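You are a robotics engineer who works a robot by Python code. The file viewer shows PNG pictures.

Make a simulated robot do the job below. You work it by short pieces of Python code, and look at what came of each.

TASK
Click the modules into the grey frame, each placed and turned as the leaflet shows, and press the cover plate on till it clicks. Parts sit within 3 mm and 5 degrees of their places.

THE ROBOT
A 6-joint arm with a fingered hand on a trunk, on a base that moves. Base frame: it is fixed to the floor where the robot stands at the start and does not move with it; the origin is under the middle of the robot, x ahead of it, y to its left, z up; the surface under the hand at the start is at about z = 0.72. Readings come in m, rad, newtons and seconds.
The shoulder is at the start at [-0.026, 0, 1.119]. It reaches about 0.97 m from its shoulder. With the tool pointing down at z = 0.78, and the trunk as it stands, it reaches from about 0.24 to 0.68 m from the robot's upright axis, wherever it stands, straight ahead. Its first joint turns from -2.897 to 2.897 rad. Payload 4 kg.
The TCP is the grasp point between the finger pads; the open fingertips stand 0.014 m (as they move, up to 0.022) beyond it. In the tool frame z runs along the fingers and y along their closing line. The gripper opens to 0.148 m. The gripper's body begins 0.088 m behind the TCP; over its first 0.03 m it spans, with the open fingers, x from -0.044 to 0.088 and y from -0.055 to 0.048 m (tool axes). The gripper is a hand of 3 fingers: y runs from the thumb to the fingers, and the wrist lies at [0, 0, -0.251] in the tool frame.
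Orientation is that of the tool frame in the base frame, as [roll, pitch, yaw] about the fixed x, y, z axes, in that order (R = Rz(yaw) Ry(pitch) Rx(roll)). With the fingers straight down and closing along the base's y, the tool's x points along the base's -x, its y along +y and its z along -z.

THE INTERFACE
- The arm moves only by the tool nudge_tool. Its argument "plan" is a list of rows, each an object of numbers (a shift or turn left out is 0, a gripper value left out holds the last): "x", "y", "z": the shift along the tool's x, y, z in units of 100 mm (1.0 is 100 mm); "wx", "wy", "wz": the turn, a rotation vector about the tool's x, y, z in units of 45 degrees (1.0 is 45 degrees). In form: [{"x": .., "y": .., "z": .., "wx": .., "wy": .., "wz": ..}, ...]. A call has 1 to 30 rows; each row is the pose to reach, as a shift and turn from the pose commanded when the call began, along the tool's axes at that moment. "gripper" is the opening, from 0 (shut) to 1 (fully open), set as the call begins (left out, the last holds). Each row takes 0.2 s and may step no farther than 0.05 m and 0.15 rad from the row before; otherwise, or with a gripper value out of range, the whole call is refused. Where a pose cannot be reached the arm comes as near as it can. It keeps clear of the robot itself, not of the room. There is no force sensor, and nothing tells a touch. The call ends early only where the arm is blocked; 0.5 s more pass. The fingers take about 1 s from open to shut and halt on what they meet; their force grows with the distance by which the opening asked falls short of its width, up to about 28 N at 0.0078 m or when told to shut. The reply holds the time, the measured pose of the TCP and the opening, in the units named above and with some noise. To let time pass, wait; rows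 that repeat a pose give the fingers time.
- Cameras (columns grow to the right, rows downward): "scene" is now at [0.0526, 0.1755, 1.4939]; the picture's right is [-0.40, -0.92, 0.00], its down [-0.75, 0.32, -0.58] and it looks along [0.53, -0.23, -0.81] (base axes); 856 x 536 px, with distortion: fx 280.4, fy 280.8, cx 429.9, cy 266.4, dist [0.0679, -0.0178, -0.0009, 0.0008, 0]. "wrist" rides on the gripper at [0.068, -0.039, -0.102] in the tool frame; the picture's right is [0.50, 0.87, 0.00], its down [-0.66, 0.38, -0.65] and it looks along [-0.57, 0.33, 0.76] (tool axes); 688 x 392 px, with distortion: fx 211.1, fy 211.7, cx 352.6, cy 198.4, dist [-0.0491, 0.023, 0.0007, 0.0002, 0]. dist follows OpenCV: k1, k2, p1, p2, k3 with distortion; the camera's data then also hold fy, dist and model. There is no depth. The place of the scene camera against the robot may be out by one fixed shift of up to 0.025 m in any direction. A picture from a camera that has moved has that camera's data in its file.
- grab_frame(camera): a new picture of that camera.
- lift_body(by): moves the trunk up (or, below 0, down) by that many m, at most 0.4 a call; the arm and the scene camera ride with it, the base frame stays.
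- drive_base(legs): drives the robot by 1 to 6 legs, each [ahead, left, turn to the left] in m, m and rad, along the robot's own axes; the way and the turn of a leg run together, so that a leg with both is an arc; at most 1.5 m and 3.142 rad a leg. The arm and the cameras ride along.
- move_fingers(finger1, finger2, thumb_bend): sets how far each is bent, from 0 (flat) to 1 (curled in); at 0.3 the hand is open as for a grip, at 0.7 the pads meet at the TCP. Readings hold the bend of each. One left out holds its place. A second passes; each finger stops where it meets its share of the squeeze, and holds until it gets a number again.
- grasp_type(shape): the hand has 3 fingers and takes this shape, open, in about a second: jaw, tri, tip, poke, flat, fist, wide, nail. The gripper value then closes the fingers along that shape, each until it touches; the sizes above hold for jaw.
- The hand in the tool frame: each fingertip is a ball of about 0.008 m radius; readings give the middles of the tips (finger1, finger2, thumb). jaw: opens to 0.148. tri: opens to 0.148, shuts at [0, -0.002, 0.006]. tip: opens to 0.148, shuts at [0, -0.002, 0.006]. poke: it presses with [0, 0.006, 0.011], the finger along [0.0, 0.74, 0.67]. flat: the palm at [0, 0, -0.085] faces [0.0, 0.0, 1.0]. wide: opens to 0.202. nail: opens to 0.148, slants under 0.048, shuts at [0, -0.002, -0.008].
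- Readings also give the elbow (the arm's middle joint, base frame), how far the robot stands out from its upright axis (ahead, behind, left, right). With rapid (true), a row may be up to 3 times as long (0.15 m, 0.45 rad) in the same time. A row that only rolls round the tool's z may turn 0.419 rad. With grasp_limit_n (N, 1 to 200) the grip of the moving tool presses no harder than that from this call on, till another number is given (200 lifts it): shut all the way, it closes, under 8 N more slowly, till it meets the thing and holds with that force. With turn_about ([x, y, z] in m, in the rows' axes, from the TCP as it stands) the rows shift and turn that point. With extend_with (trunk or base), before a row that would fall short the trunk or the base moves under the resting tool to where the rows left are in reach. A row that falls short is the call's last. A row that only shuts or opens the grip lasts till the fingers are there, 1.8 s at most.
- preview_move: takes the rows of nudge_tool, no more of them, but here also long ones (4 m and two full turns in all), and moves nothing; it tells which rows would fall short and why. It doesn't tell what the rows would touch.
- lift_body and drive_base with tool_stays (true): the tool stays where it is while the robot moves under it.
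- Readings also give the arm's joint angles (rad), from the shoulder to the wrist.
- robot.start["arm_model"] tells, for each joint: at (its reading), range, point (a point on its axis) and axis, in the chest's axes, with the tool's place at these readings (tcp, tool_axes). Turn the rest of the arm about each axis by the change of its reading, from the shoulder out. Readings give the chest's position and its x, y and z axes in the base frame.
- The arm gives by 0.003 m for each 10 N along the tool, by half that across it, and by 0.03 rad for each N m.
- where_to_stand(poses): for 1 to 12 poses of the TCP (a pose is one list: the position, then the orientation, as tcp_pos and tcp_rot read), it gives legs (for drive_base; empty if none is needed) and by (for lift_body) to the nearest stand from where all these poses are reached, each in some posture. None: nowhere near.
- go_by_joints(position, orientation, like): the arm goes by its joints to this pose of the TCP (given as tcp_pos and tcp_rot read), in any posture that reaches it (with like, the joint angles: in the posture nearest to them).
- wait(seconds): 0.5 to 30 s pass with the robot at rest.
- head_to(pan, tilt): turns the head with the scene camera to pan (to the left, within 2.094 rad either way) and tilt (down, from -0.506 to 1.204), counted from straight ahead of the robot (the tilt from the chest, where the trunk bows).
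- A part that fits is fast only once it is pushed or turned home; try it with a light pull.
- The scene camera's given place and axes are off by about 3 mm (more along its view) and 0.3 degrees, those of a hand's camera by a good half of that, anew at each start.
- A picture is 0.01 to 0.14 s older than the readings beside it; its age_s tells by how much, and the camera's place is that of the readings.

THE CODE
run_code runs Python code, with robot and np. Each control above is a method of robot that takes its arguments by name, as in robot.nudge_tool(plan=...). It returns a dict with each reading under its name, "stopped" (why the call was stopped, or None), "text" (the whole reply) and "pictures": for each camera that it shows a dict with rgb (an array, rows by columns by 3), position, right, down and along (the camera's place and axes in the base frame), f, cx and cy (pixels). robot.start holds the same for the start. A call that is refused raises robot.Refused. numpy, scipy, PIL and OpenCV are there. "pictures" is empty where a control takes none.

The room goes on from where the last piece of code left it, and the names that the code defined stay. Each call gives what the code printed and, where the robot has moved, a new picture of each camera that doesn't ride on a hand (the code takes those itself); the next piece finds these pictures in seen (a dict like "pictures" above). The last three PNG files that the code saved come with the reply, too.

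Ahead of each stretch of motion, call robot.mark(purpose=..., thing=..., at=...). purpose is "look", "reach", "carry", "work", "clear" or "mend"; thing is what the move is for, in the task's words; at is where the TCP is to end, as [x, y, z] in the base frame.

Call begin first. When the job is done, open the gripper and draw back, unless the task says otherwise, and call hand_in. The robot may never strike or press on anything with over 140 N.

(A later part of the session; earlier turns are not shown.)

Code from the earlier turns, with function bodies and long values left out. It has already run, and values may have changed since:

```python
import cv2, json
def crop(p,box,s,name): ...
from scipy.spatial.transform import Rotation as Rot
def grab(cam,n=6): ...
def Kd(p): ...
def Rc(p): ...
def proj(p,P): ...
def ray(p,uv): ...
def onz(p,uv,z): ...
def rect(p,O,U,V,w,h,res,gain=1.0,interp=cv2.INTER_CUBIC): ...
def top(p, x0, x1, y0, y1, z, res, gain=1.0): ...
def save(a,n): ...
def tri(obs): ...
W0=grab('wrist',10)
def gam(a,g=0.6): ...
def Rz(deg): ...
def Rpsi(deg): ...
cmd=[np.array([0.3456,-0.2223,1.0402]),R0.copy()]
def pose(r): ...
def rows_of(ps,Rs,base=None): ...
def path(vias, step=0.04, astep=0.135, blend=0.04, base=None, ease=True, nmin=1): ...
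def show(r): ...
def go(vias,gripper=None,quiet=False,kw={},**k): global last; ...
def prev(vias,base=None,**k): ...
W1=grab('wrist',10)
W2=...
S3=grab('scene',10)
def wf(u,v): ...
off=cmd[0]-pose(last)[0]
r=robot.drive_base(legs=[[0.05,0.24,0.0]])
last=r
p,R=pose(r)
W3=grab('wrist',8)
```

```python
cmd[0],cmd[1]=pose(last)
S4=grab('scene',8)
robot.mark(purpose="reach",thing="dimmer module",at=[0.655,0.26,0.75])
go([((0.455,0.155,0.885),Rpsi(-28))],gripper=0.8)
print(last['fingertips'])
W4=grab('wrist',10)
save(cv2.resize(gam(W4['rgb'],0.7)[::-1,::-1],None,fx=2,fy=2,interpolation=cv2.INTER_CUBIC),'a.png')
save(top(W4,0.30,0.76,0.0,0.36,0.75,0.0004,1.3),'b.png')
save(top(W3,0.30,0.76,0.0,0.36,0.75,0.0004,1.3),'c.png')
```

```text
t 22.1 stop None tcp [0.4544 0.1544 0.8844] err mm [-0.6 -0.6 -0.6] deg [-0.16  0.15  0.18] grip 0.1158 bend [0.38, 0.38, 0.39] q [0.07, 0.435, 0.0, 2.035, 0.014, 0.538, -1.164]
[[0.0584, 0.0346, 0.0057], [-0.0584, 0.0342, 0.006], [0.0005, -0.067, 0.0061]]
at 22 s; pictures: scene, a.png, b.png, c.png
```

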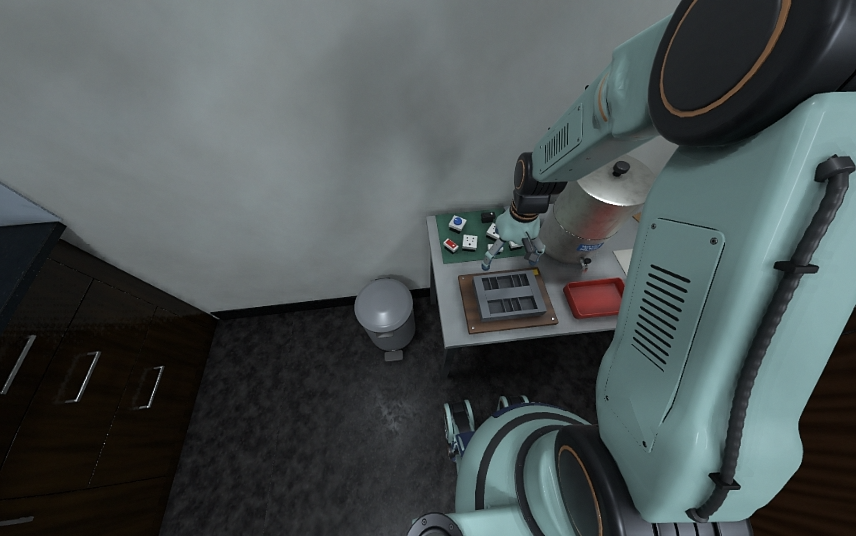

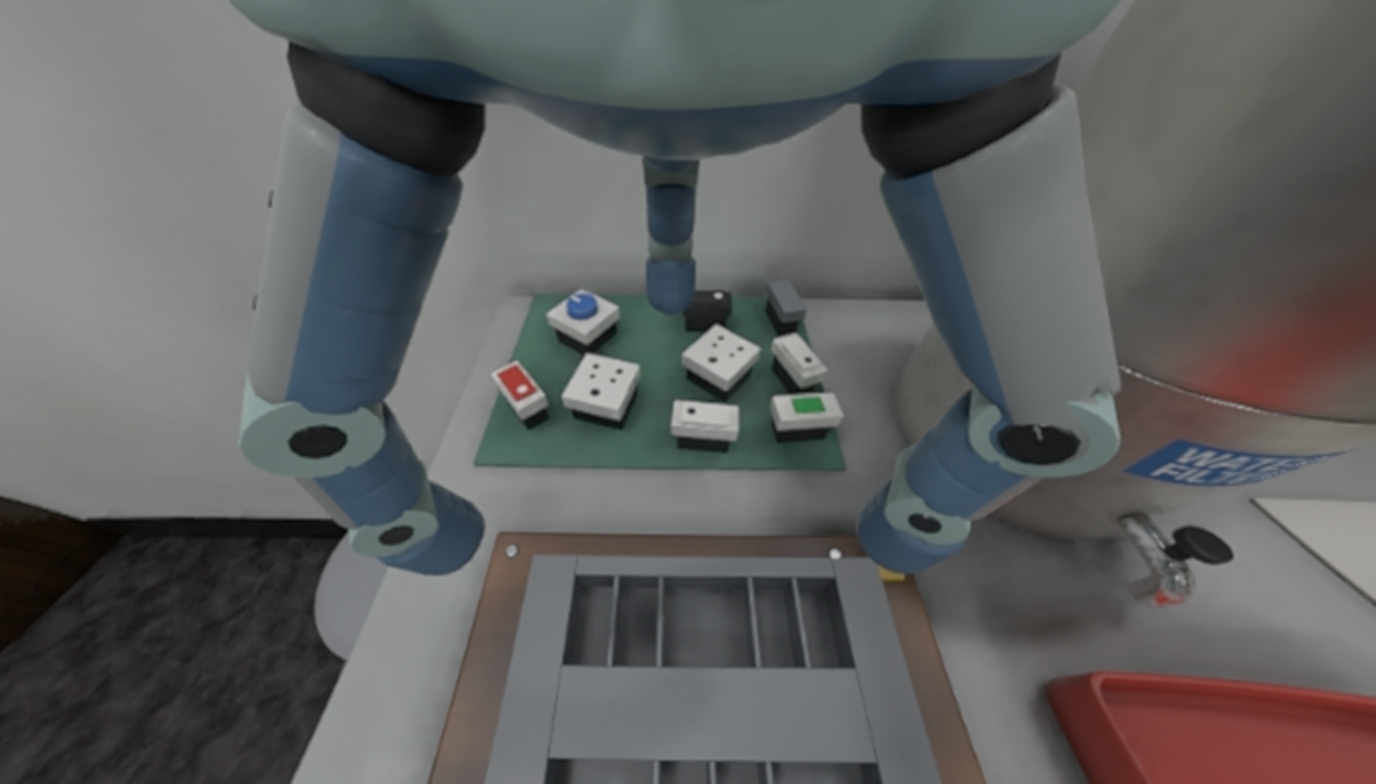

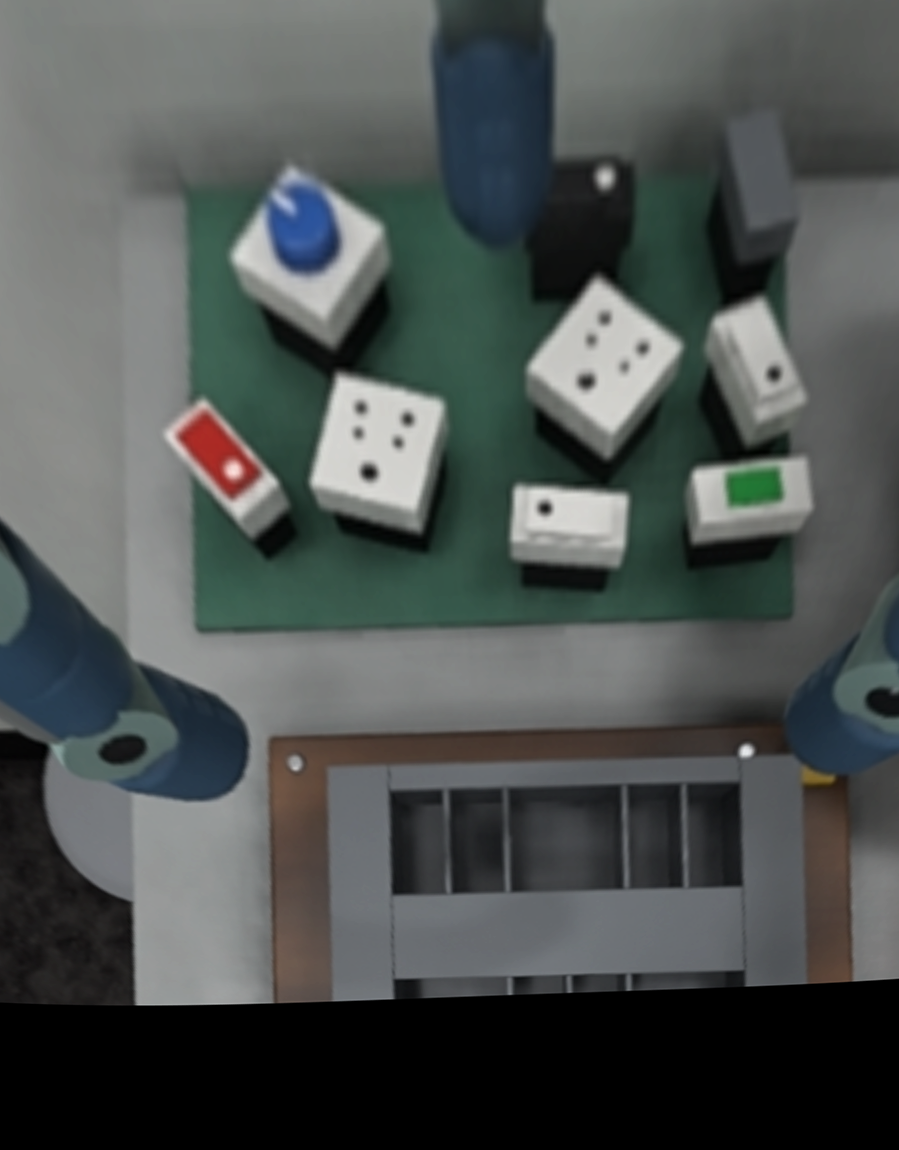

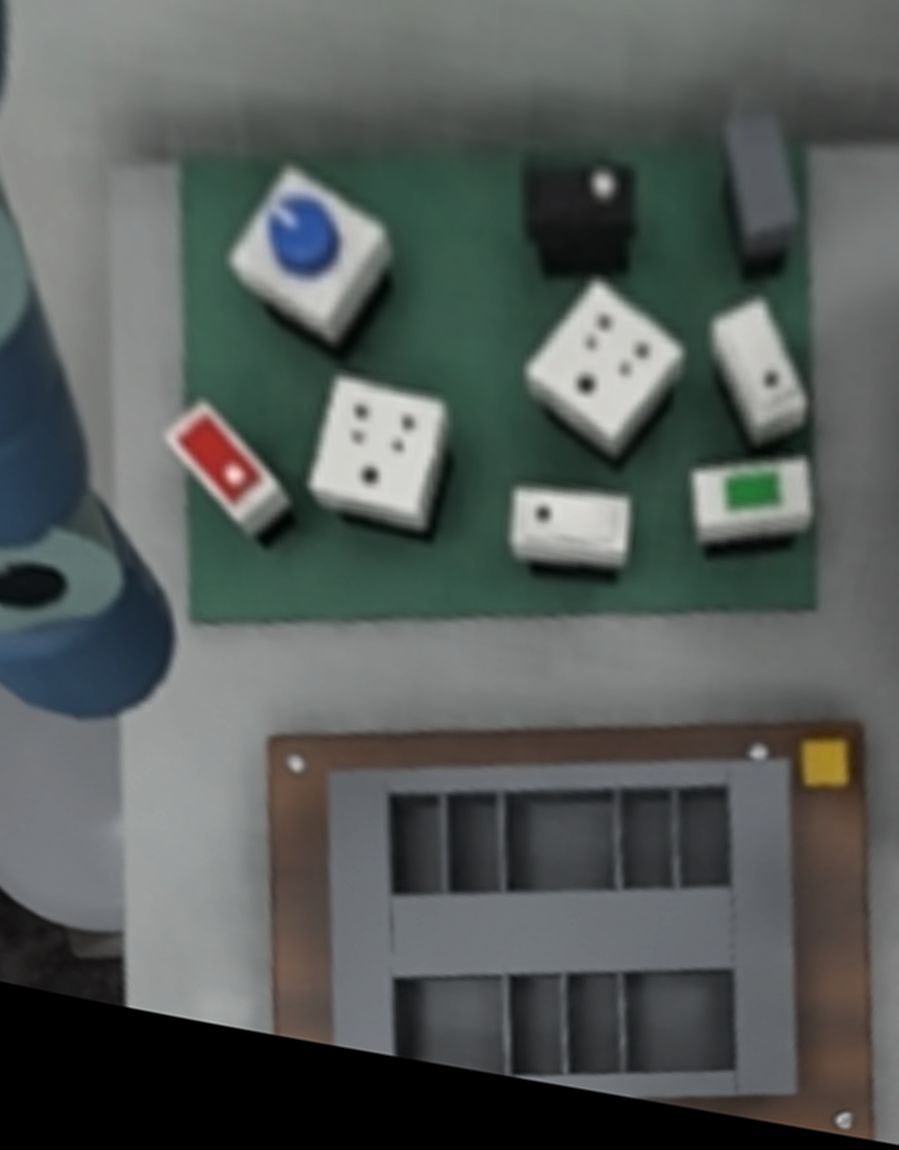

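```python
from scipy.optimize import least_squares
from scipy.ndimage import map_coordinates, gaussian_filter1d
CAL=np.zeros(6)
def cal(p,c=None):
    c=CAL if c is None else c
    if p['f']>250: return p
    q=dict(p); R=Rc(p)
    u,_,vt=np.linalg.svd(R); R=u@vt
    q['position']=p['position']+c[:3]@R
    R2=Rot.from_rotvec(c[3:]).as_matrix().T@R
    q['right'],q['down'],q['along']=R2; return q
def chan(p,ch):
    k='_'+ch
    if k not in p:
        a=p['rgb'].astype(float)
        p[k]={'g':a.mean(2),'br':a[...,2]-a[...,0],'gr':a[...,1]-a[...,0],'r':a[...,0]}[ch]
    return p[k]
# edge = (A,B,Ninside(3d dir to the bright side), kind, channel)
def samples(edges):
    P=[];T=[];N=[];K=[]
    for i,(A,B,Nn,kind,ch,n) in enumerate(edges):
        for t in (np.arange(n)+1.)/(n+1):
            P.append(A+(B-A)*t);T.append((B-A)/np.linalg.norm(B-A));N.append(Nn);K.append((kind,ch,i))
    return np.array(P),np.array(T),np.array(N),K
def detect(p,edges,srch=2.5,thr=2.0):
    P,T,N,K=samples(edges); q=cal(p)
    uv=proj(q,P); t=proj(q,P+T*1e-3)-uv; t/=np.linalg.norm(t,axis=1,keepdims=True)+1e-12
    n=np.c_[-t[:,1],t[:,0]]; s=np.sign(((proj(q,P+N*1e-3)-uv)*n).sum(1)); n*=s[:,None]
    ss=np.arange(-srch-1.5,srch+1.501,0.1); out=np.zeros_like(uv); ok=np.zeros(len(P),bool)
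    H,Wd=p['rgb'].shape[:2]
    for ch in set(k[1] for k in K):
        im=chan(p,ch); id_=np.array([i for i,k in enumerate(K) if k[1]==ch])
        G=uv[id_,None,None,:]+ss[None,:,None,None]*n[id_,None,None,:]+np.array([-1,0,1.])[None,None,:,None]*t[id_,None,None,:]
        pr=map_coordinates(im,[G[...,1],G[...,0]],order=3,mode='nearest').mean(2)
        for j,i in enumerate(id_):
            if not(4<uv[i,0]<Wd-5 and 4<uv[i,1]<H-5): continue
            kind=K[i][0]
            if kind=='ridge': g=-gaussian_filter1d(pr[j],7,order=2)*100
            else:
                g=gaussian_filter1d(pr[j],4,order=1)*10
                if kind=='abs': g=np.abs(g)
            gg=g[15:-15]; m=int(np.argmax(gg))
            if m==0 or m==len(gg)-1 or gg[m]<thr: continue
            out[i]=uv[i]+n[i]*ss[15+m]; ok[i]=True
    if 'mask' in p:
        ii=np.clip(np.round(uv).astype(int),0,[Wd-1,H-1]); ok&=~p['mask'][ii[:,1],ii[:,0]]
    return out,n,ok
def fit(model,x0,views,free=None,srch=(3,2,1.5,1.2),prior=None,thr=2.0,verbose=True):
    x=np.array(x0,float); free=np.arange(len(x)) if free is None else np.array(free)
    for sr in srch:
        cams=[cal(p)['position'] for p in views]; xr=x.copy()
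        obs=[detect(p,model(x,c,xr),sr,thr) for p,c in zip(views,cams)]
        qs=[cal(p) for p in views]
        def f(z):
            y=x.copy(); y[free]=z; r=[]
            for q,c,(o,n,ok) in zip(qs,cams,obs):
                P=samples(model(y,c,xr))[0]; r.append(((proj(q,P)-o)*n).sum(1)[ok])
            if prior is not None: r.append((y-np.array(x0))[free]/np.array(prior)[free]*0.2)
            return np.concatenate(r)
        s=least_squares(f,x[free],loss='cauchy',f_scale=0.3,x_scale=1e-3,diff_step=None); x[free]=s.x
    if verbose: print('n',len(s.fun),'med res px',np.round(np.median(np.abs(s.fun)),3))
    return x
def overlay(p,edges,s=5,pad=15,g=0.6,flip=True):
    q=cal(p); pts=[proj(q,np.linspace(e[0],e[1],8)) for e in edges]; al=np.concatenate(pts); al=al[al[:,0]>-5e3]
    H,Wd=p['rgb'].shape[:2]
    x0,y0=np.maximum(al.min(0)-pad,0).astype(int); x1,y1=np.minimum(al.max(0)+pad,[Wd,H]).astype(int)
    im=cv2.resize(gam(p['rgb'][y0:y1,x0:x1],g),None,fx=s,fy=s,interpolation=cv2.INTER_CUBIC)
    for u in pts: cv2.polylines(im,[np.round(((u-[x0,y0]+.5)*s-.5)*16).astype(np.int32)],False,(255,0,0),1,cv2.LINE_AA,4)
    return im[::-1,::-1].copy() if flip else im
def frame_model(x,cam=None,xr=None):
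    cx,cy,z,th,L,Wr,pr,pit,OL,OW=x
    ex=np.array([np.cos(th),np.sin(th),0]);ey=np.array([-np.sin(th),np.cos(th),0]);C=np.array([cx,cy,z])
    Pt=lambda a,b:C+a*ex+b*ey
    E=[]
    for s,divs in((1,(2,1,-1,-2)),(-1,(1,0,-1))):
        a=s*pr/2
        for t in(1,-1):
            E.append((Pt(a+t*Wr/2,-L/2),Pt(a+t*Wr/2,L/2),t*ex,'step','g',28))
            E.append((Pt(a-Wr/2,t*L/2),Pt(a+Wr/2,t*L/2),t*ey,'step','g',10))
        for d in divs: E.append((Pt(a-Wr/2,d*pit),Pt(a+Wr/2,d*pit),ey,'ridge','g',6))
    for t in(1,-1):
        if cam is None or (cam-Pt(t*OW/2,0))@ex*t<0: pass
        E.append((Pt(t*OW/2,-OL/2),Pt(t*OW/2,OL/2),-t*ex,'step','br' if cam is None or (cam-np.array([0.40+t*.065,.135,0]))[0]*t<0 else 'g',20))
        E.append((Pt(-OW/2,t*OL/2),Pt(OW/2,t*OL/2),-t*ey,'step','br' if cam is None or (cam-np.array([0.40,.135+t*.088,0]))[1]*t<0 else 'g',14))
    return E
FR=fit(frame_model,[0.3865,0.134,0.768,0.022,0.130,0.038,0.070,0.022,0.176,0.128],[W3,W4],srch=(4,3,2,1.5,1.2))
print(np.round(FR,4))
save(overlay(W4,frame_model(FR),4),'a.png'); save(overlay(W3,frame_model(FR),6),'b.png')
save(cv2.resize(gam(W4['rgb'],0.55)[::-1,::-1][130:240,235:435],None,fx=8,fy=8,interpolation=cv2.INTER_CUBIC),'c.png')
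```

```text
n 392 med res px 0.196
[0.3861 0.1338 0.7635 0.0239 0.1322 0.0399 0.0713 0.0224 0.1792 0.1305]
at 22 s; pictures: a.png, b.png, c.png
```

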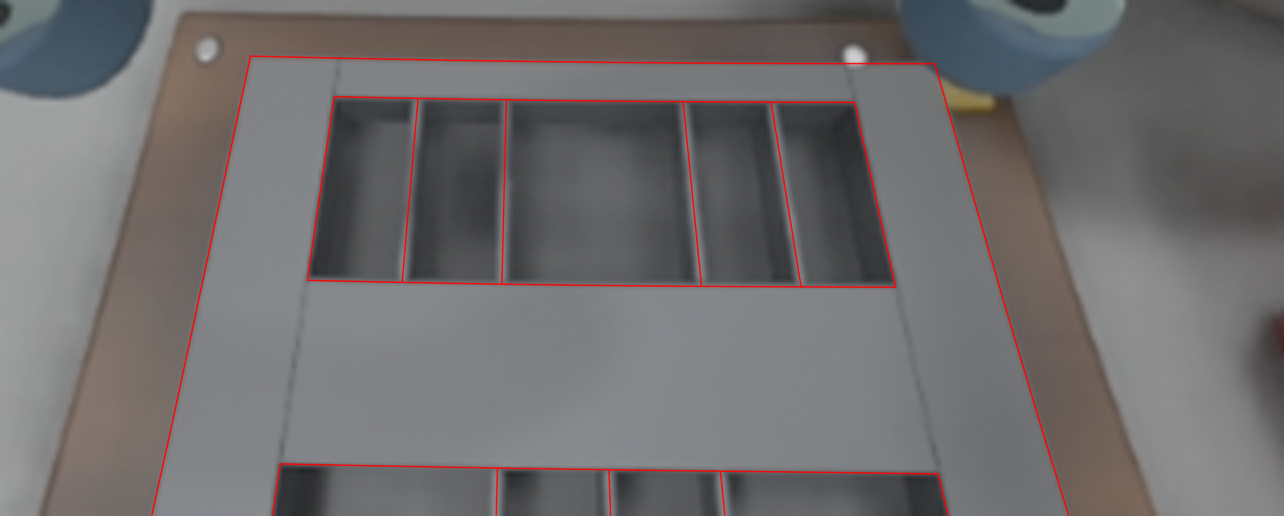

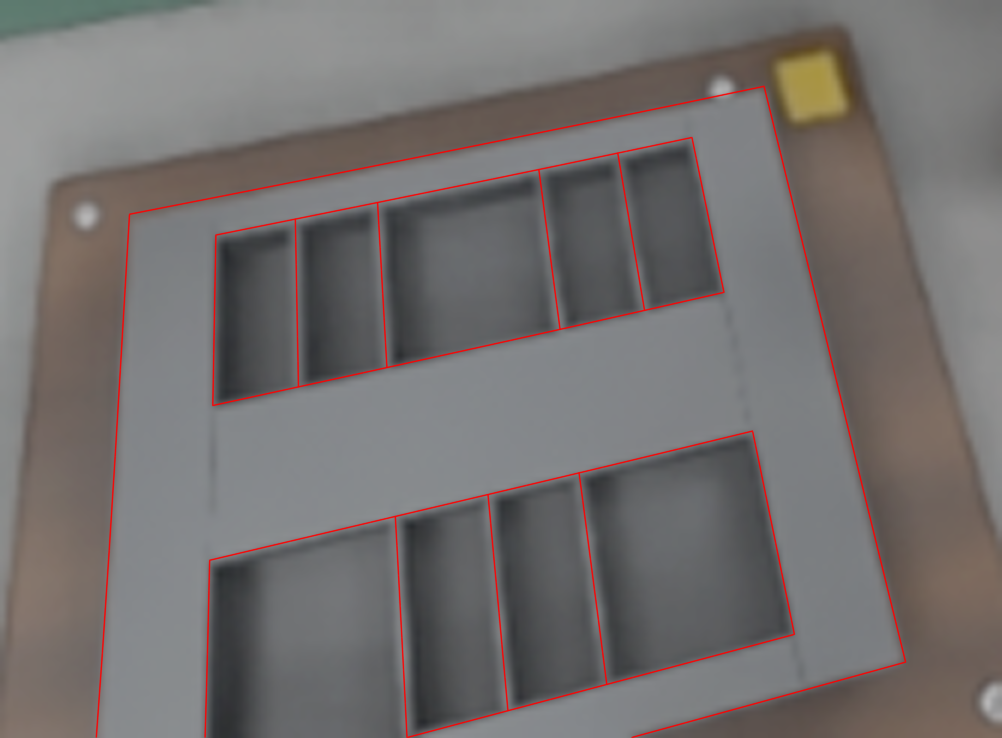

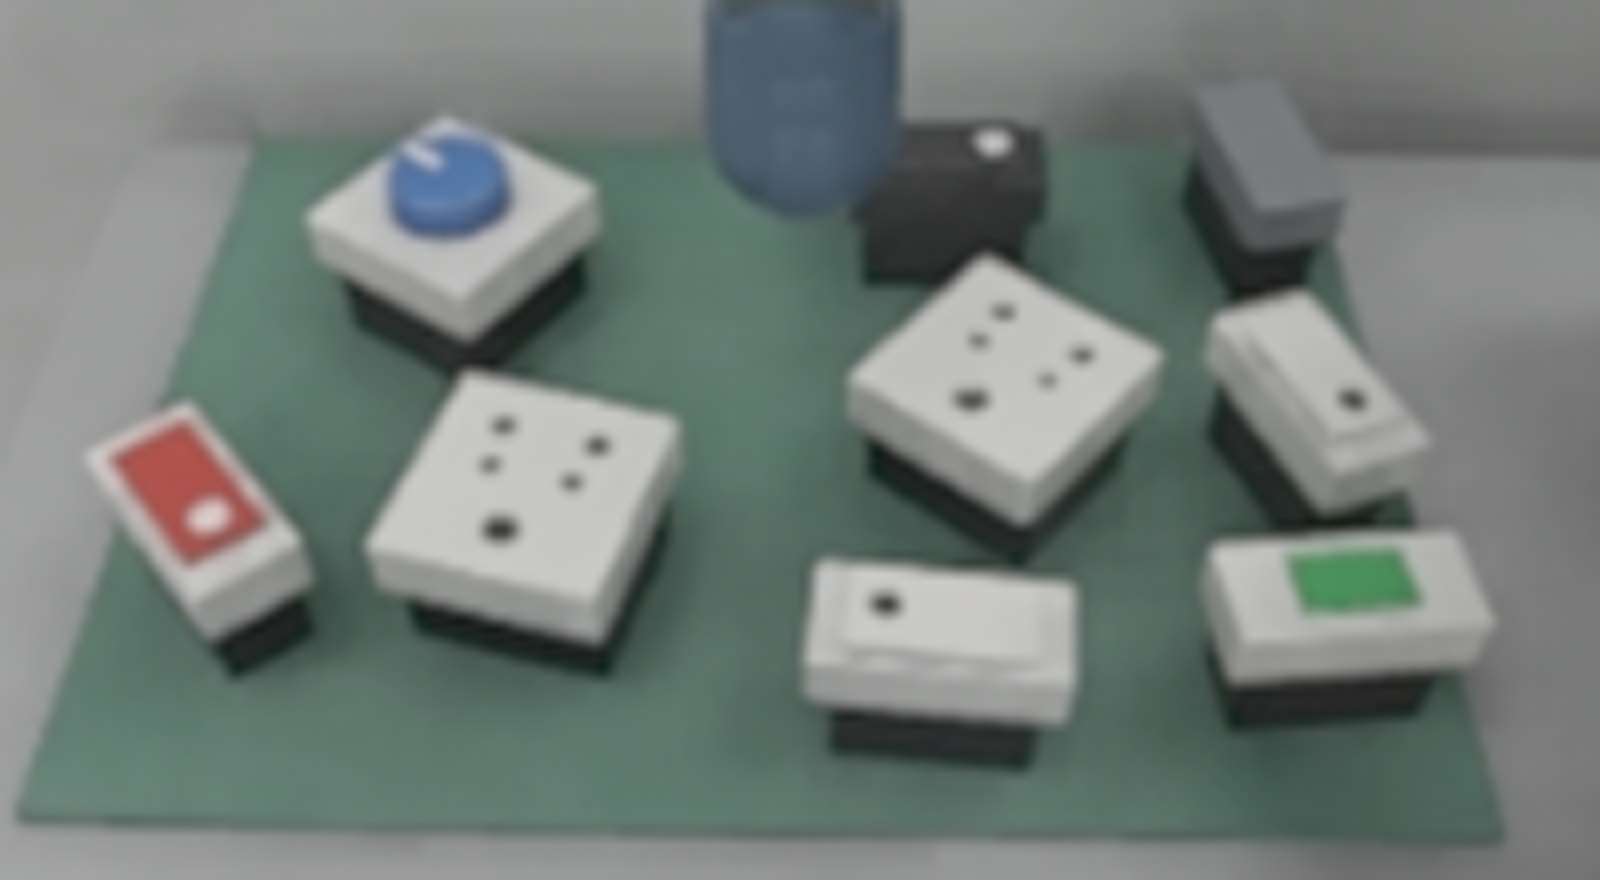

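```python
def box_edges(C,Rm,half,cam,Cr,Rr,bright=1,ch='g',crease=True,lower=False,kind='step'):
    # C centre, Rm axes (columns), visibility judged with Cr,Rr
    E=[]; cl=Rr.T@(cam-Cr)
    vis=lambda a,s: s*cl[a]>half_r[a]
    half_r=half[1]; hf=half[0]
    for a in range(3):
        b,c=[i for i in range(3) if i!=a]
        for sb in(1,-1):
            for sc in(1,-1):
                v1,v2=vis(b,sb),vis(c,sc)
                if not(v1 or v2): continue
                m=np.zeros(3); m[b]=sb*hf[b]; m[c]=sc*hf[c]; d=np.zeros(3); d[a]=hf[a]
                A,B=m-d,m+d
                if lower:
                    if a!=2 and sc==1: continue
                    if a==2: B=m-0.1*d
                    elif not v1: continue
                n=max(3,int(half_r[a]*2/0.004))
                if v1 and v2:
                    if not crease or a==2 or sc<0: continue
                    Nn=np.zeros(3); Nn[b]=-sb
                    E.append((C+Rm@A,C+Rm@B,Rm@Nn,'step','g',n))
                else:
                    Nn=np.zeros(3); Nn[b]=-sb; Nn[c]=-sc
                    E.append((C+Rm@A,C+Rm@B,Rm@Nn*bright,kind,ch,n))
    return E
def mod_model(kind='white',body=True):
    def m(x,cam,xr):
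        def g(x):
            R=Rot.from_euler('xyz',[x[10],x[11],x[3]]).as_matrix() if len(x)>10 else Rz(np.degrees(x[3]))
            T=np.array(x[:3]); return R,T-R[:,2]*x[6]/2,np.array([x[4],x[5],x[6]])/2,T-R[:,2]*(x[6]+x[9]/2),np.array([x[7],x[8],x[9]])/2
        R,C1,h1,C2,h2=g(x); Rr,C1r,h1r,C2r,h2r=g(xr)
        if kind=='white': E=box_edges(C1,R,(h1,h1r),cam,C1r,Rr)
        elif kind=='grey': E=box_edges(C1,R,(h1,h1r),cam,C1r,Rr,1,'r',kind='abs')
        else: E=box_edges(C1,R,(h1,h1r),cam,C1r,Rr,-1,crease=False)
        if body: E+=box_edges(C2,R,(h2,h2r),cam,C2r,Rr,-1,crease=False,lower=True)
        return E
    return m
# theta: direction of the module's "far" end (leaflet up)
def px(c,r): return [0.76-0.0004*r,0.36-0.0004*c]
init={'dim':(px(311,246),35,2),'red':(px(226,458),38,1),'sA':(px(380,445),168,2),'sB':(px(605,362),140,2),'w1':(px(571,517),-92,1),'w2':(px(758,362),20,1),'green':(px(750,488),93,1),'grey':(px(760,172),8,1),'black':(px(583,184),90,1)}
M={}
for k,(xy,th,n) in init.items():
    x0=xy+[0.750,np.radians(th),0.044,0.022*n,0.011,0.037,0.022*n-0.005,0.019]
    kind={'grey':'grey','black':'black'}.get(k,'white')
    M[k]=fit(mod_model(kind),x0,[W3,W4],srch=(2.5,2,1.5,1.2),prior=[.01,.01,.003,.2,.002,.002,.002,.003,.003,.003],thr=1.5)
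    print(k,np.round(M[k][:3],4),np.round(np.degrees(M[k][3]),1),np.round(M[k][4:]*1000,1))
def alle(p): return sum([mod_model()(M[k],cal(p)['position'],M[k]) for k in M],[])
save(overlay(W4,alle(W4),8),'a.png'); save(overlay(W3,alle(W3),10),'b.png')
```

```text
n 188 med res px 0.095
dim [0.66   0.2362 0.7527] 56.8 [45.6 43.8 11.8 36.5 40.1 19.6]
n 143 med res px 0.094
red [0.5735 0.2699 0.7535] 40.9 [45.6 22.5 11.4 39.  17.9 18.1]
n 193 med res px 0.098
sA [0.5785 0.2078 0.7552] 165.8 [45.1 43.5 11.9 37.  40.1 19.2]
n 187 med res px 0.1
sB [0.6139 0.1183 0.7534] 141.9 [45.6 43.8 12.  37.8 40.3 19.1]
n 150 med res px 0.124
w1 [0.5497 0.1323 0.7539] -94.3 [45.  22.3 10.6 36.6 16.5 21.1]
n 140 med res px 0.122
w2 [0.6142 0.0564 0.7514] 23.1 [45.6 22.1 11.1 34.1 21.5 17.4]
n 150 med res px 0.15
green [0.5618 0.0598 0.7528] 96.9 [44.9 22.1 11.4 38.7 20.1 18.1]
n 150 med res px 0.11
grey [0.6886 0.056  0.7523] 12.1 [44.5 21.3 11.3 36.6 18.4 19.7]
n 90 med res px 0.114
black [0.6834 0.1285 0.7514] 92.9 [44.5 22.2 11.8 37.4 21.9 19.1]
at 22 s; pictures: a.png, b.png
```

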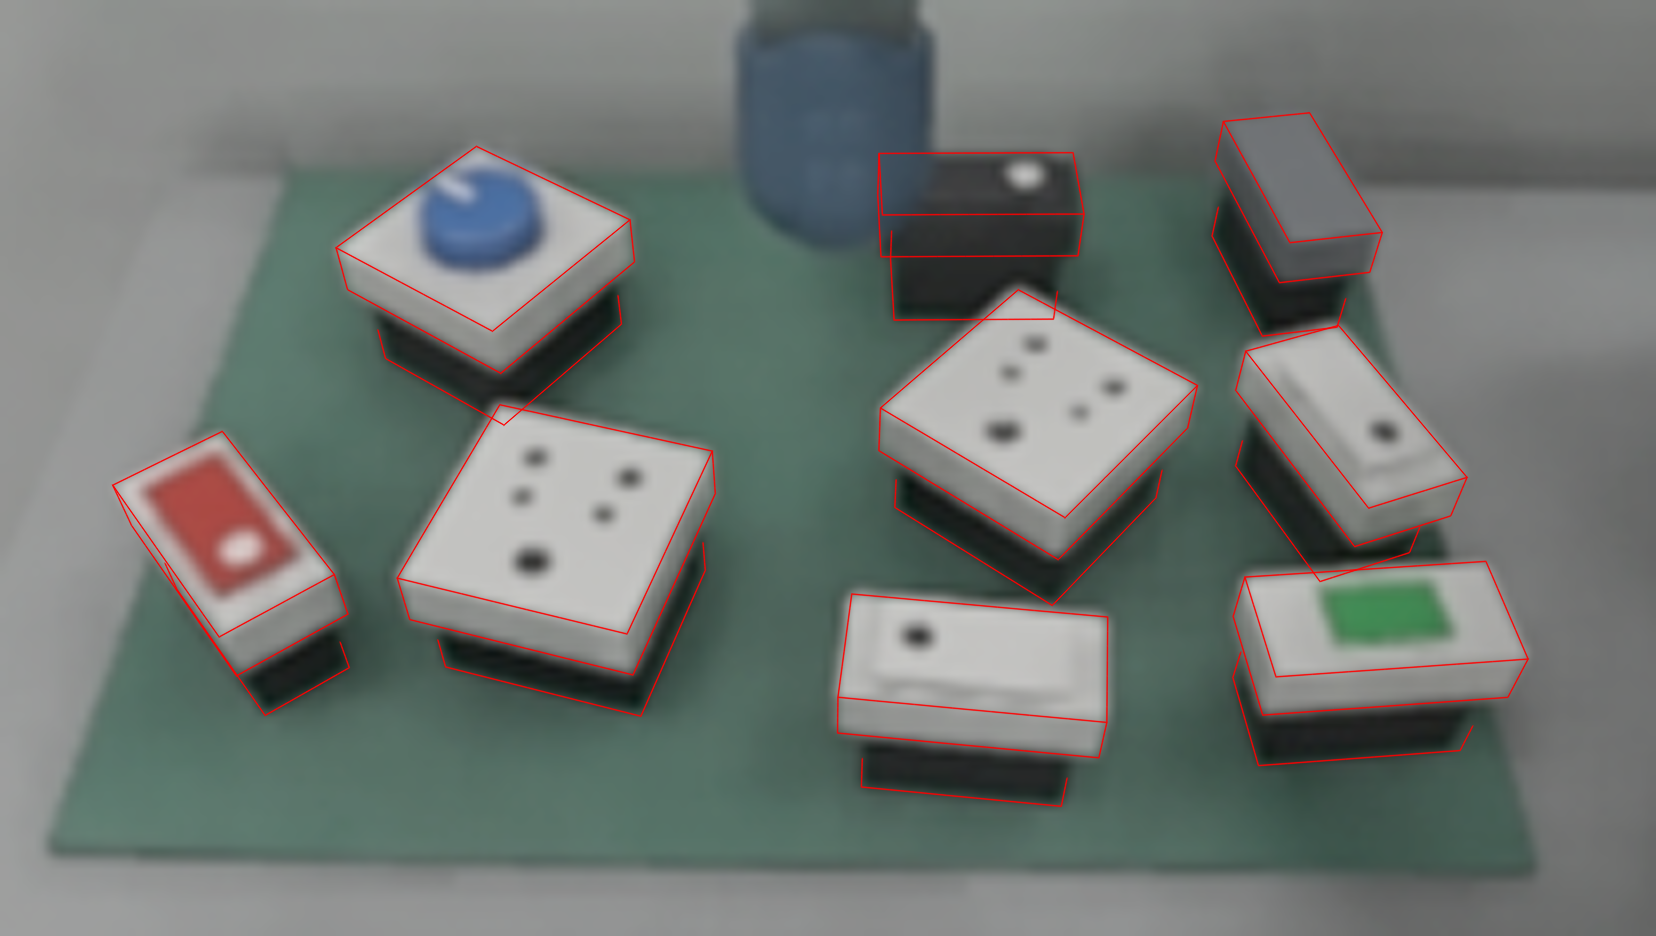

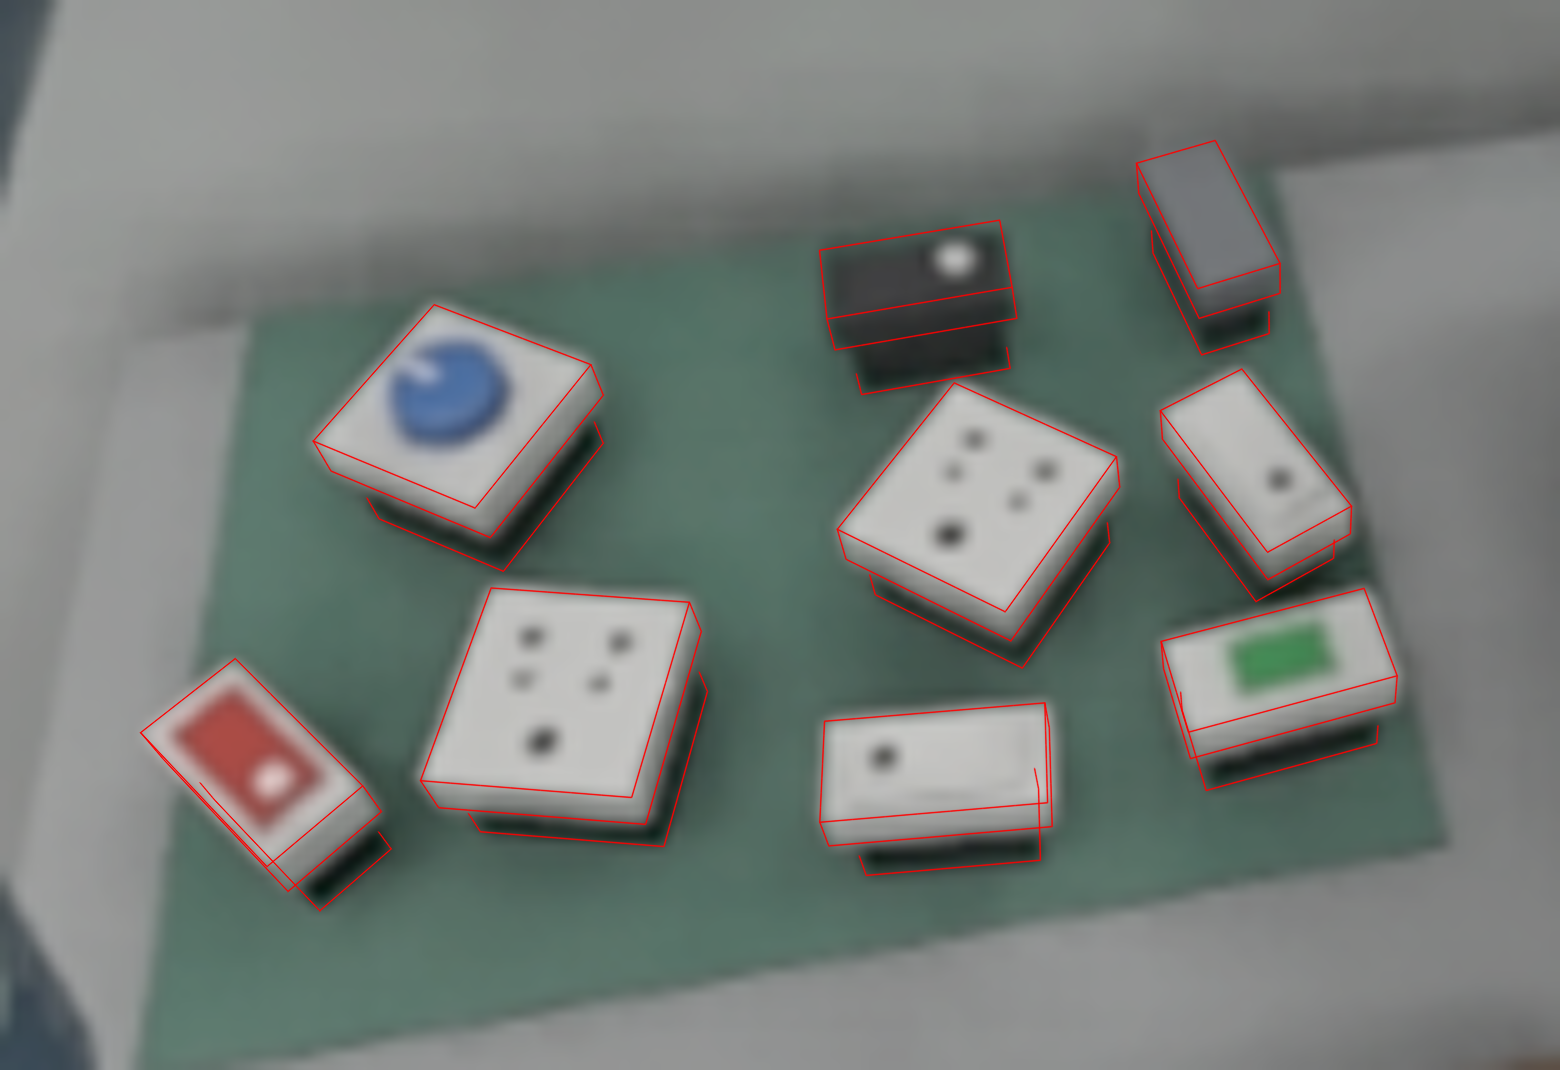

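```python
def u(az): return np.array([np.cos(np.radians(az)),np.sin(np.radians(az)),0.])
th=np.degrees(M['dim'][3]); psi=th
pg=M['dim'][:3]+u(th+90)*0.0215; pg[2]=0.805
via=[((0.60,0.225,0.86),Rpsi(35)),(pg,Rpsi(psi))]
r=prev(via)
if 'every row' in r['text']:
    go(via,gripper=0.7)
    print(last['fingertips'])
    r=robot.move_fingers(finger1=0.62,finger2=0.62); last=r; show(r); print(r['fingertips'])
    W5=grab('wrist',10)
    save(cv2.resize(gam(W5['rgb'],0.7)[::-1,::-1],None,fx=2,fy=2,interpolation=cv2.INTER_CUBIC),'a.png')
    S5=grab('scene',6); crop(S5,(400,130,560,290),6,'b.png')
```

```text
12 every row is in reach
fingertips at the last pose, as now bent (base frame): [[0.582, 0.218, 0.8], [0.645, 0.315, 0.8], [0.698, 0.212, 0.8]]
t 25.0 stop None tcp [0.6422 0.2476 0.8045] err mm [ 0.2 -0.3 -0.5] deg [-0.06 -0.2   0.31] grip 0.101 bend [0.42, 0.42, 0.43] q [-0.099, 0.953, 0.0, 1.21, -0.023, 0.838, -2.454]
[[0.0514, 0.0306, 0.0063], [-0.0508, 0.0299, 0.0069], [-0.0005, -0.0603, 0.0065]]
t 26.1 stop None tcp [0.6421 0.2474 0.8046] err mm [ 0.1 -0.5 -0.4] deg [-0.22 -0.24  0.08] grip 0.0598 bend [0.62, 0.62, 0.43] q [-0.098, 0.951, 0.0, 1.213, -0.023, 0.834, -2.452]
[[0.0194, 0.0118, 0.0066], [-0.0203, 0.0119, 0.0061], [-0.0005, -0.0603, 0.0065]]
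at 26 s; pictures: scene, a.png, b.png
```

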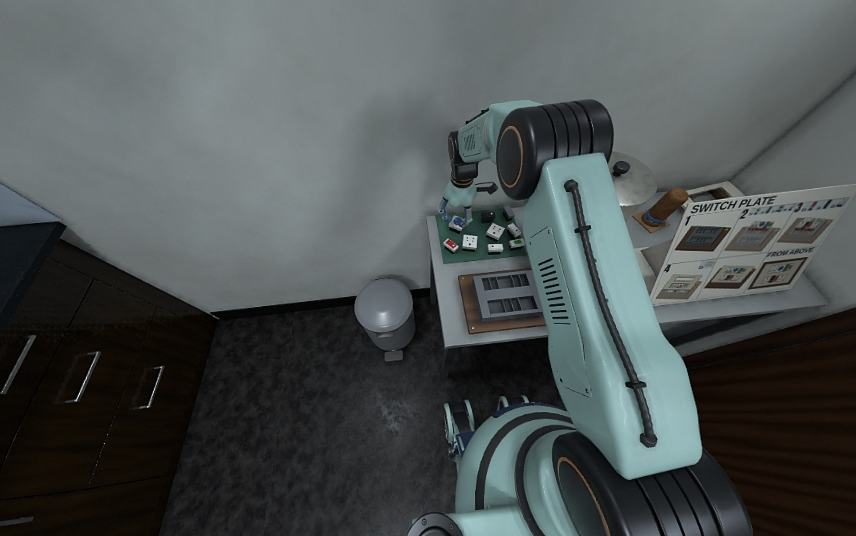

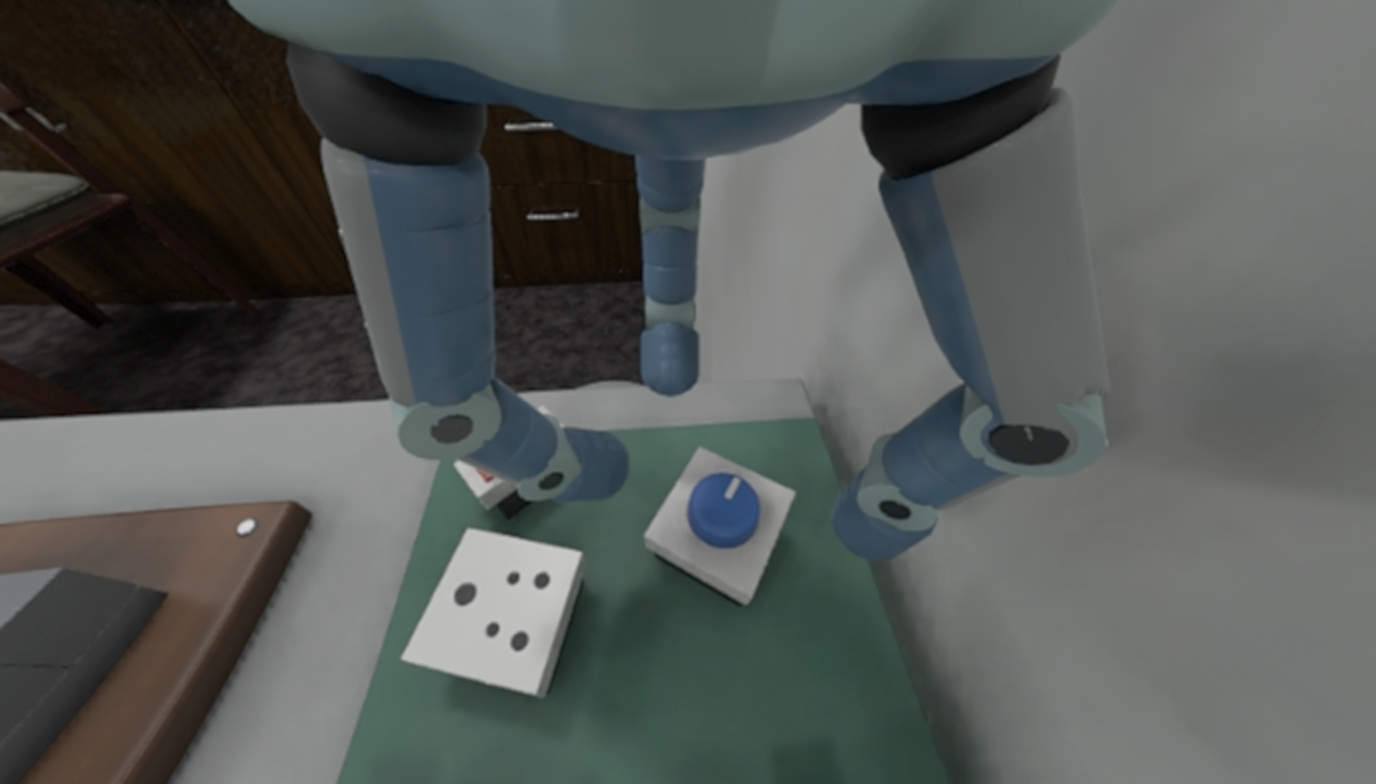

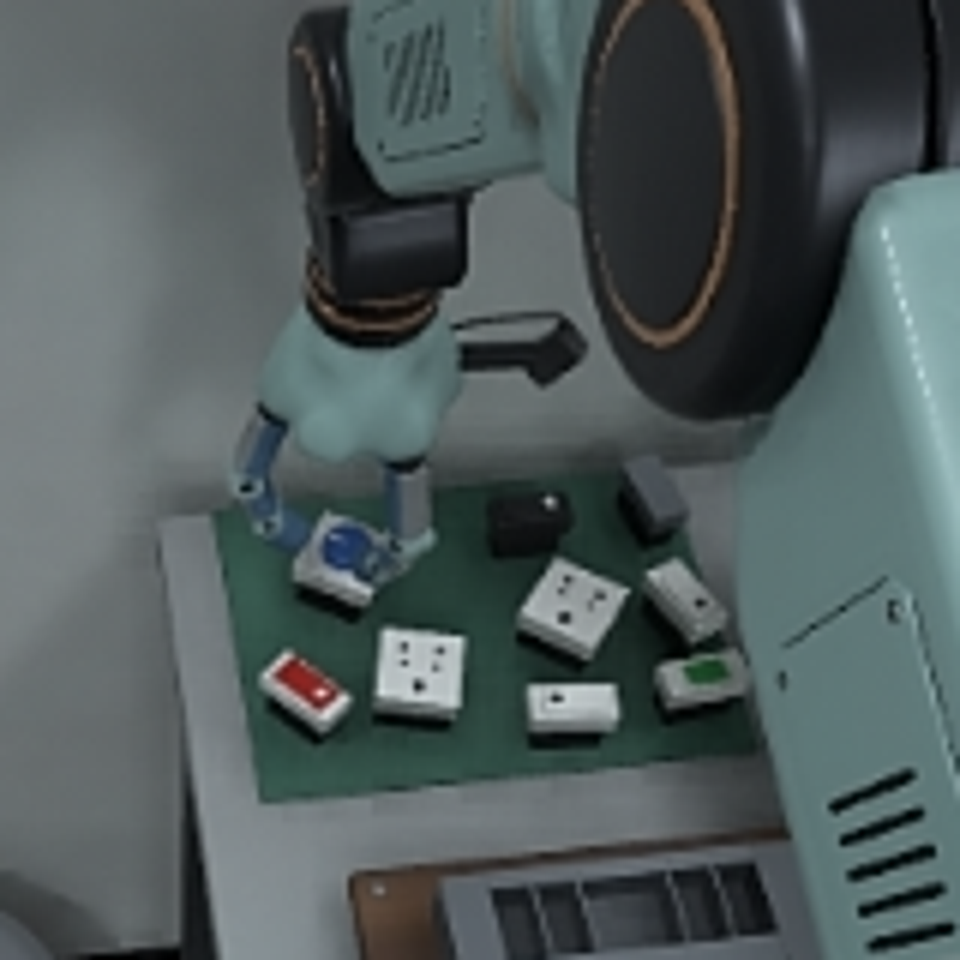

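```python
W5['rd']=last
def tool_of(p):
    # tool pose from the given camera pose and the nominal mount
    R=Rc(p).T@MOUNT_R.T; uu,_,vt=np.linalg.svd(R); R=uu@vt
    return p['position']-R@MOUNT_P,R
Rm=[];Pm=[]
for p,r in((W5,last),(W0,robot.start)):
    t,R=pose(r); Rm.append(R.T@Rc(p).T); Pm.append(R.T@(p['position']-t))
print(np.round(Rm,4),np.round(Pm,4))
MOUNT_R=np.mean(Rm,0); MOUNT_P=np.mean(Pm,0)
def intool(p):
    q=dict(p); q['position']=MOUNT_P; q['right'],q['down'],q['along']=MOUNT_R.T; return q
FD=[np.array([.866,.5,0]),np.array([-.866,.5,0]),np.array([0,-1.,0])]
def onfinger(p,uv,i,off=0.008):
    q=intool(p); n=np.cross([0,0,1],FD[i]); n*=np.sign(n@q['position']); v=ray(q,uv)[0]
    X=q['position']+v*(off-n@q['position'])/(n@v); return np.round([X@FD[i],X[2]],4)
for nm,p,i,pts in(('b.3 th',W1,2,[(1003,443),(978,547)]),('b.3 f1',W1,0,[(338,441),(369,548)]),('b.38 th',W4,2,[(1038,443),(925,523)]),('b.38 f1',W4,0,[(318,440),(396,535)]),('b.43 th',W5,2,[(1028,443),(895,510)]),('b.62 f1',W5,0,[(451,428),(551,481)])):
    print(nm,[onfinger(p,wf(*a),i) for a in pts])
im=cv2.resize(gam(W5['rgb'],0.7),None,fx=2,fy=2,interpolation=cv2.INTER_CUBIC)
for t in last['fingertips']:
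    q=intool(W5); c=proj(q,np.array(t)); rr=0.008*211/((np.array(t)-MOUNT_P)@MOUNT_R[:,2])
    cv2.circle(im,tuple(np.round(c*2+.5).astype(int).tolist()),int(rr*2),(255,0,0),1)
save(im[::-1,::-1],'a.png')
def jointfit(items,views,x0s,frees,priors,nit=(2.5,1.5,1.2),sig=(0.0017,0.003)):
    # items: list of (model, list of view idx)
    global CAL
    xs=[np.array(x,float) for x in x0s]
    for sr in nit:
        obs=[[(vi,cal(views[vi])['position'],detect(views[vi],m(x,cal(views[vi])['position'],x),sr)) for vi in vs] for (m,vs),x in zip(items,xs)]
        xr=[x.copy() for x in xs]
        def unpack(z):
            ys=[];k=6
            for x,fr in zip(xs,frees):
                y=x.copy();y[fr]=z[k:k+len(fr)];k+=len(fr);ys.append(y)
            return ys
        def f(z):
            qs=[cal(p,z[:6]) for p in views]; r=[]
            for (m,vs),y,xx,ob,x0,fr,pr in zip(items,unpack(z),xr,obs,x0s,frees,priors):
                for vi,c,(o,n,ok) in ob:
                    r.append(((proj(qs[vi],samples(m(y,c,xx))[0])-o)*n).sum(1)[ok])
                r.append(((y-x0)/np.array(pr))[fr]*0.2)
            r.append(z[:3]/sig[0]*0.3); r.append(z[3:6]/sig[1]*0.3)
            return np.concatenate(r)
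        s=least_squares(f,np.concatenate([CAL]+[x[fr] for x,fr in zip(xs,frees)]),loss='soft_l1',f_scale=0.25,x_scale=1e-3,max_nfev=12)
        CAL=s.x[:6].copy(); xs=unpack(s.x)
    print('med',np.median(np.abs(s.fun)),'CAL mm',np.round(CAL[:3]*1000,2),'deg',np.round(np.degrees(CAL[3:]),3))
    return xs
for k in M:
    n=2 if k in('dim','sA','sB') else 1
    M[k][4:]=[0.045,0.022*n,0.012,0.037,0.022*n-0.004,0.019]
pm=[.01,.01,.003,.2,.002,.002,.002,.003,.003,.003]
xs=jointfit([(frame_model,[0,1]),(mod_model(),[0,1,2]),(mod_model(),[0,1,2])],[W3,W4,W5],[FR,M['dim'],M['sA']],[list(range(10))]*3,[[1]*10,pm,pm],nit=(4,2.5,1.5,1.2))
for x in xs: print(np.round(x,4))
save(overlay(W5,sum([mod_model()(x,cal(W5)['position'],x) for x in xs[1:]],[]),6),'b.png')
```

```text
[[[ 5.009e-01 -6.535e-01 -5.676e-01]
  [ 8.655e-01  3.784e-01  3.282e-01]
  [ 4.000e-04 -6.557e-01  7.551e-01]]

 [[ 5.005e-01 -6.553e-01 -5.657e-01]
  [ 8.657e-01  3.775e-01  3.287e-01]
  [-1.800e-03 -6.542e-01  7.563e-01]]] [[ 0.0677 -0.0383 -0.1032]
 [ 0.0676 -0.0393 -0.1013]]
b.3 th [array([ 0.0676, -0.0449]), array([ 0.0795, -0.0143])]
b.3 f1 [array([ 0.0674, -0.0454]), array([ 0.079, -0.013])]
b.38 th [array([ 0.0711, -0.0476]), array([ 0.0688, -0.0143])]
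b.38 f1 [array([ 0.0694, -0.0471]), array([ 0.0735, -0.0132])]
b.43 th [array([ 0.0701, -0.0468]), array([ 0.0624, -0.0141])]
b.62 f1 [array([ 0.052 , -0.0382]), array([ 0.0395, -0.0064])]
med 0.09898570522430927 CAL mm [ 0.38 -1.22 -1.85] deg [-0.216 -0.048  0.141]
[0.3848 0.1344 0.7662 0.0222 0.1312 0.0393 0.0705 0.0222 0.1777 0.1293]
[0.6614 0.237  0.7524 0.9939 0.0459 0.0441 0.0118 0.0382 0.0409 0.0191]
[5.8030e-01 2.0860e-01 7.5340e-01 2.8919e+00 4.5600e-02 4.4100e-02
 2.0000e-04 3.9500e-02 4.0500e-02 3.0200e-02]
at 26 s; pictures: a.png, b.png
```

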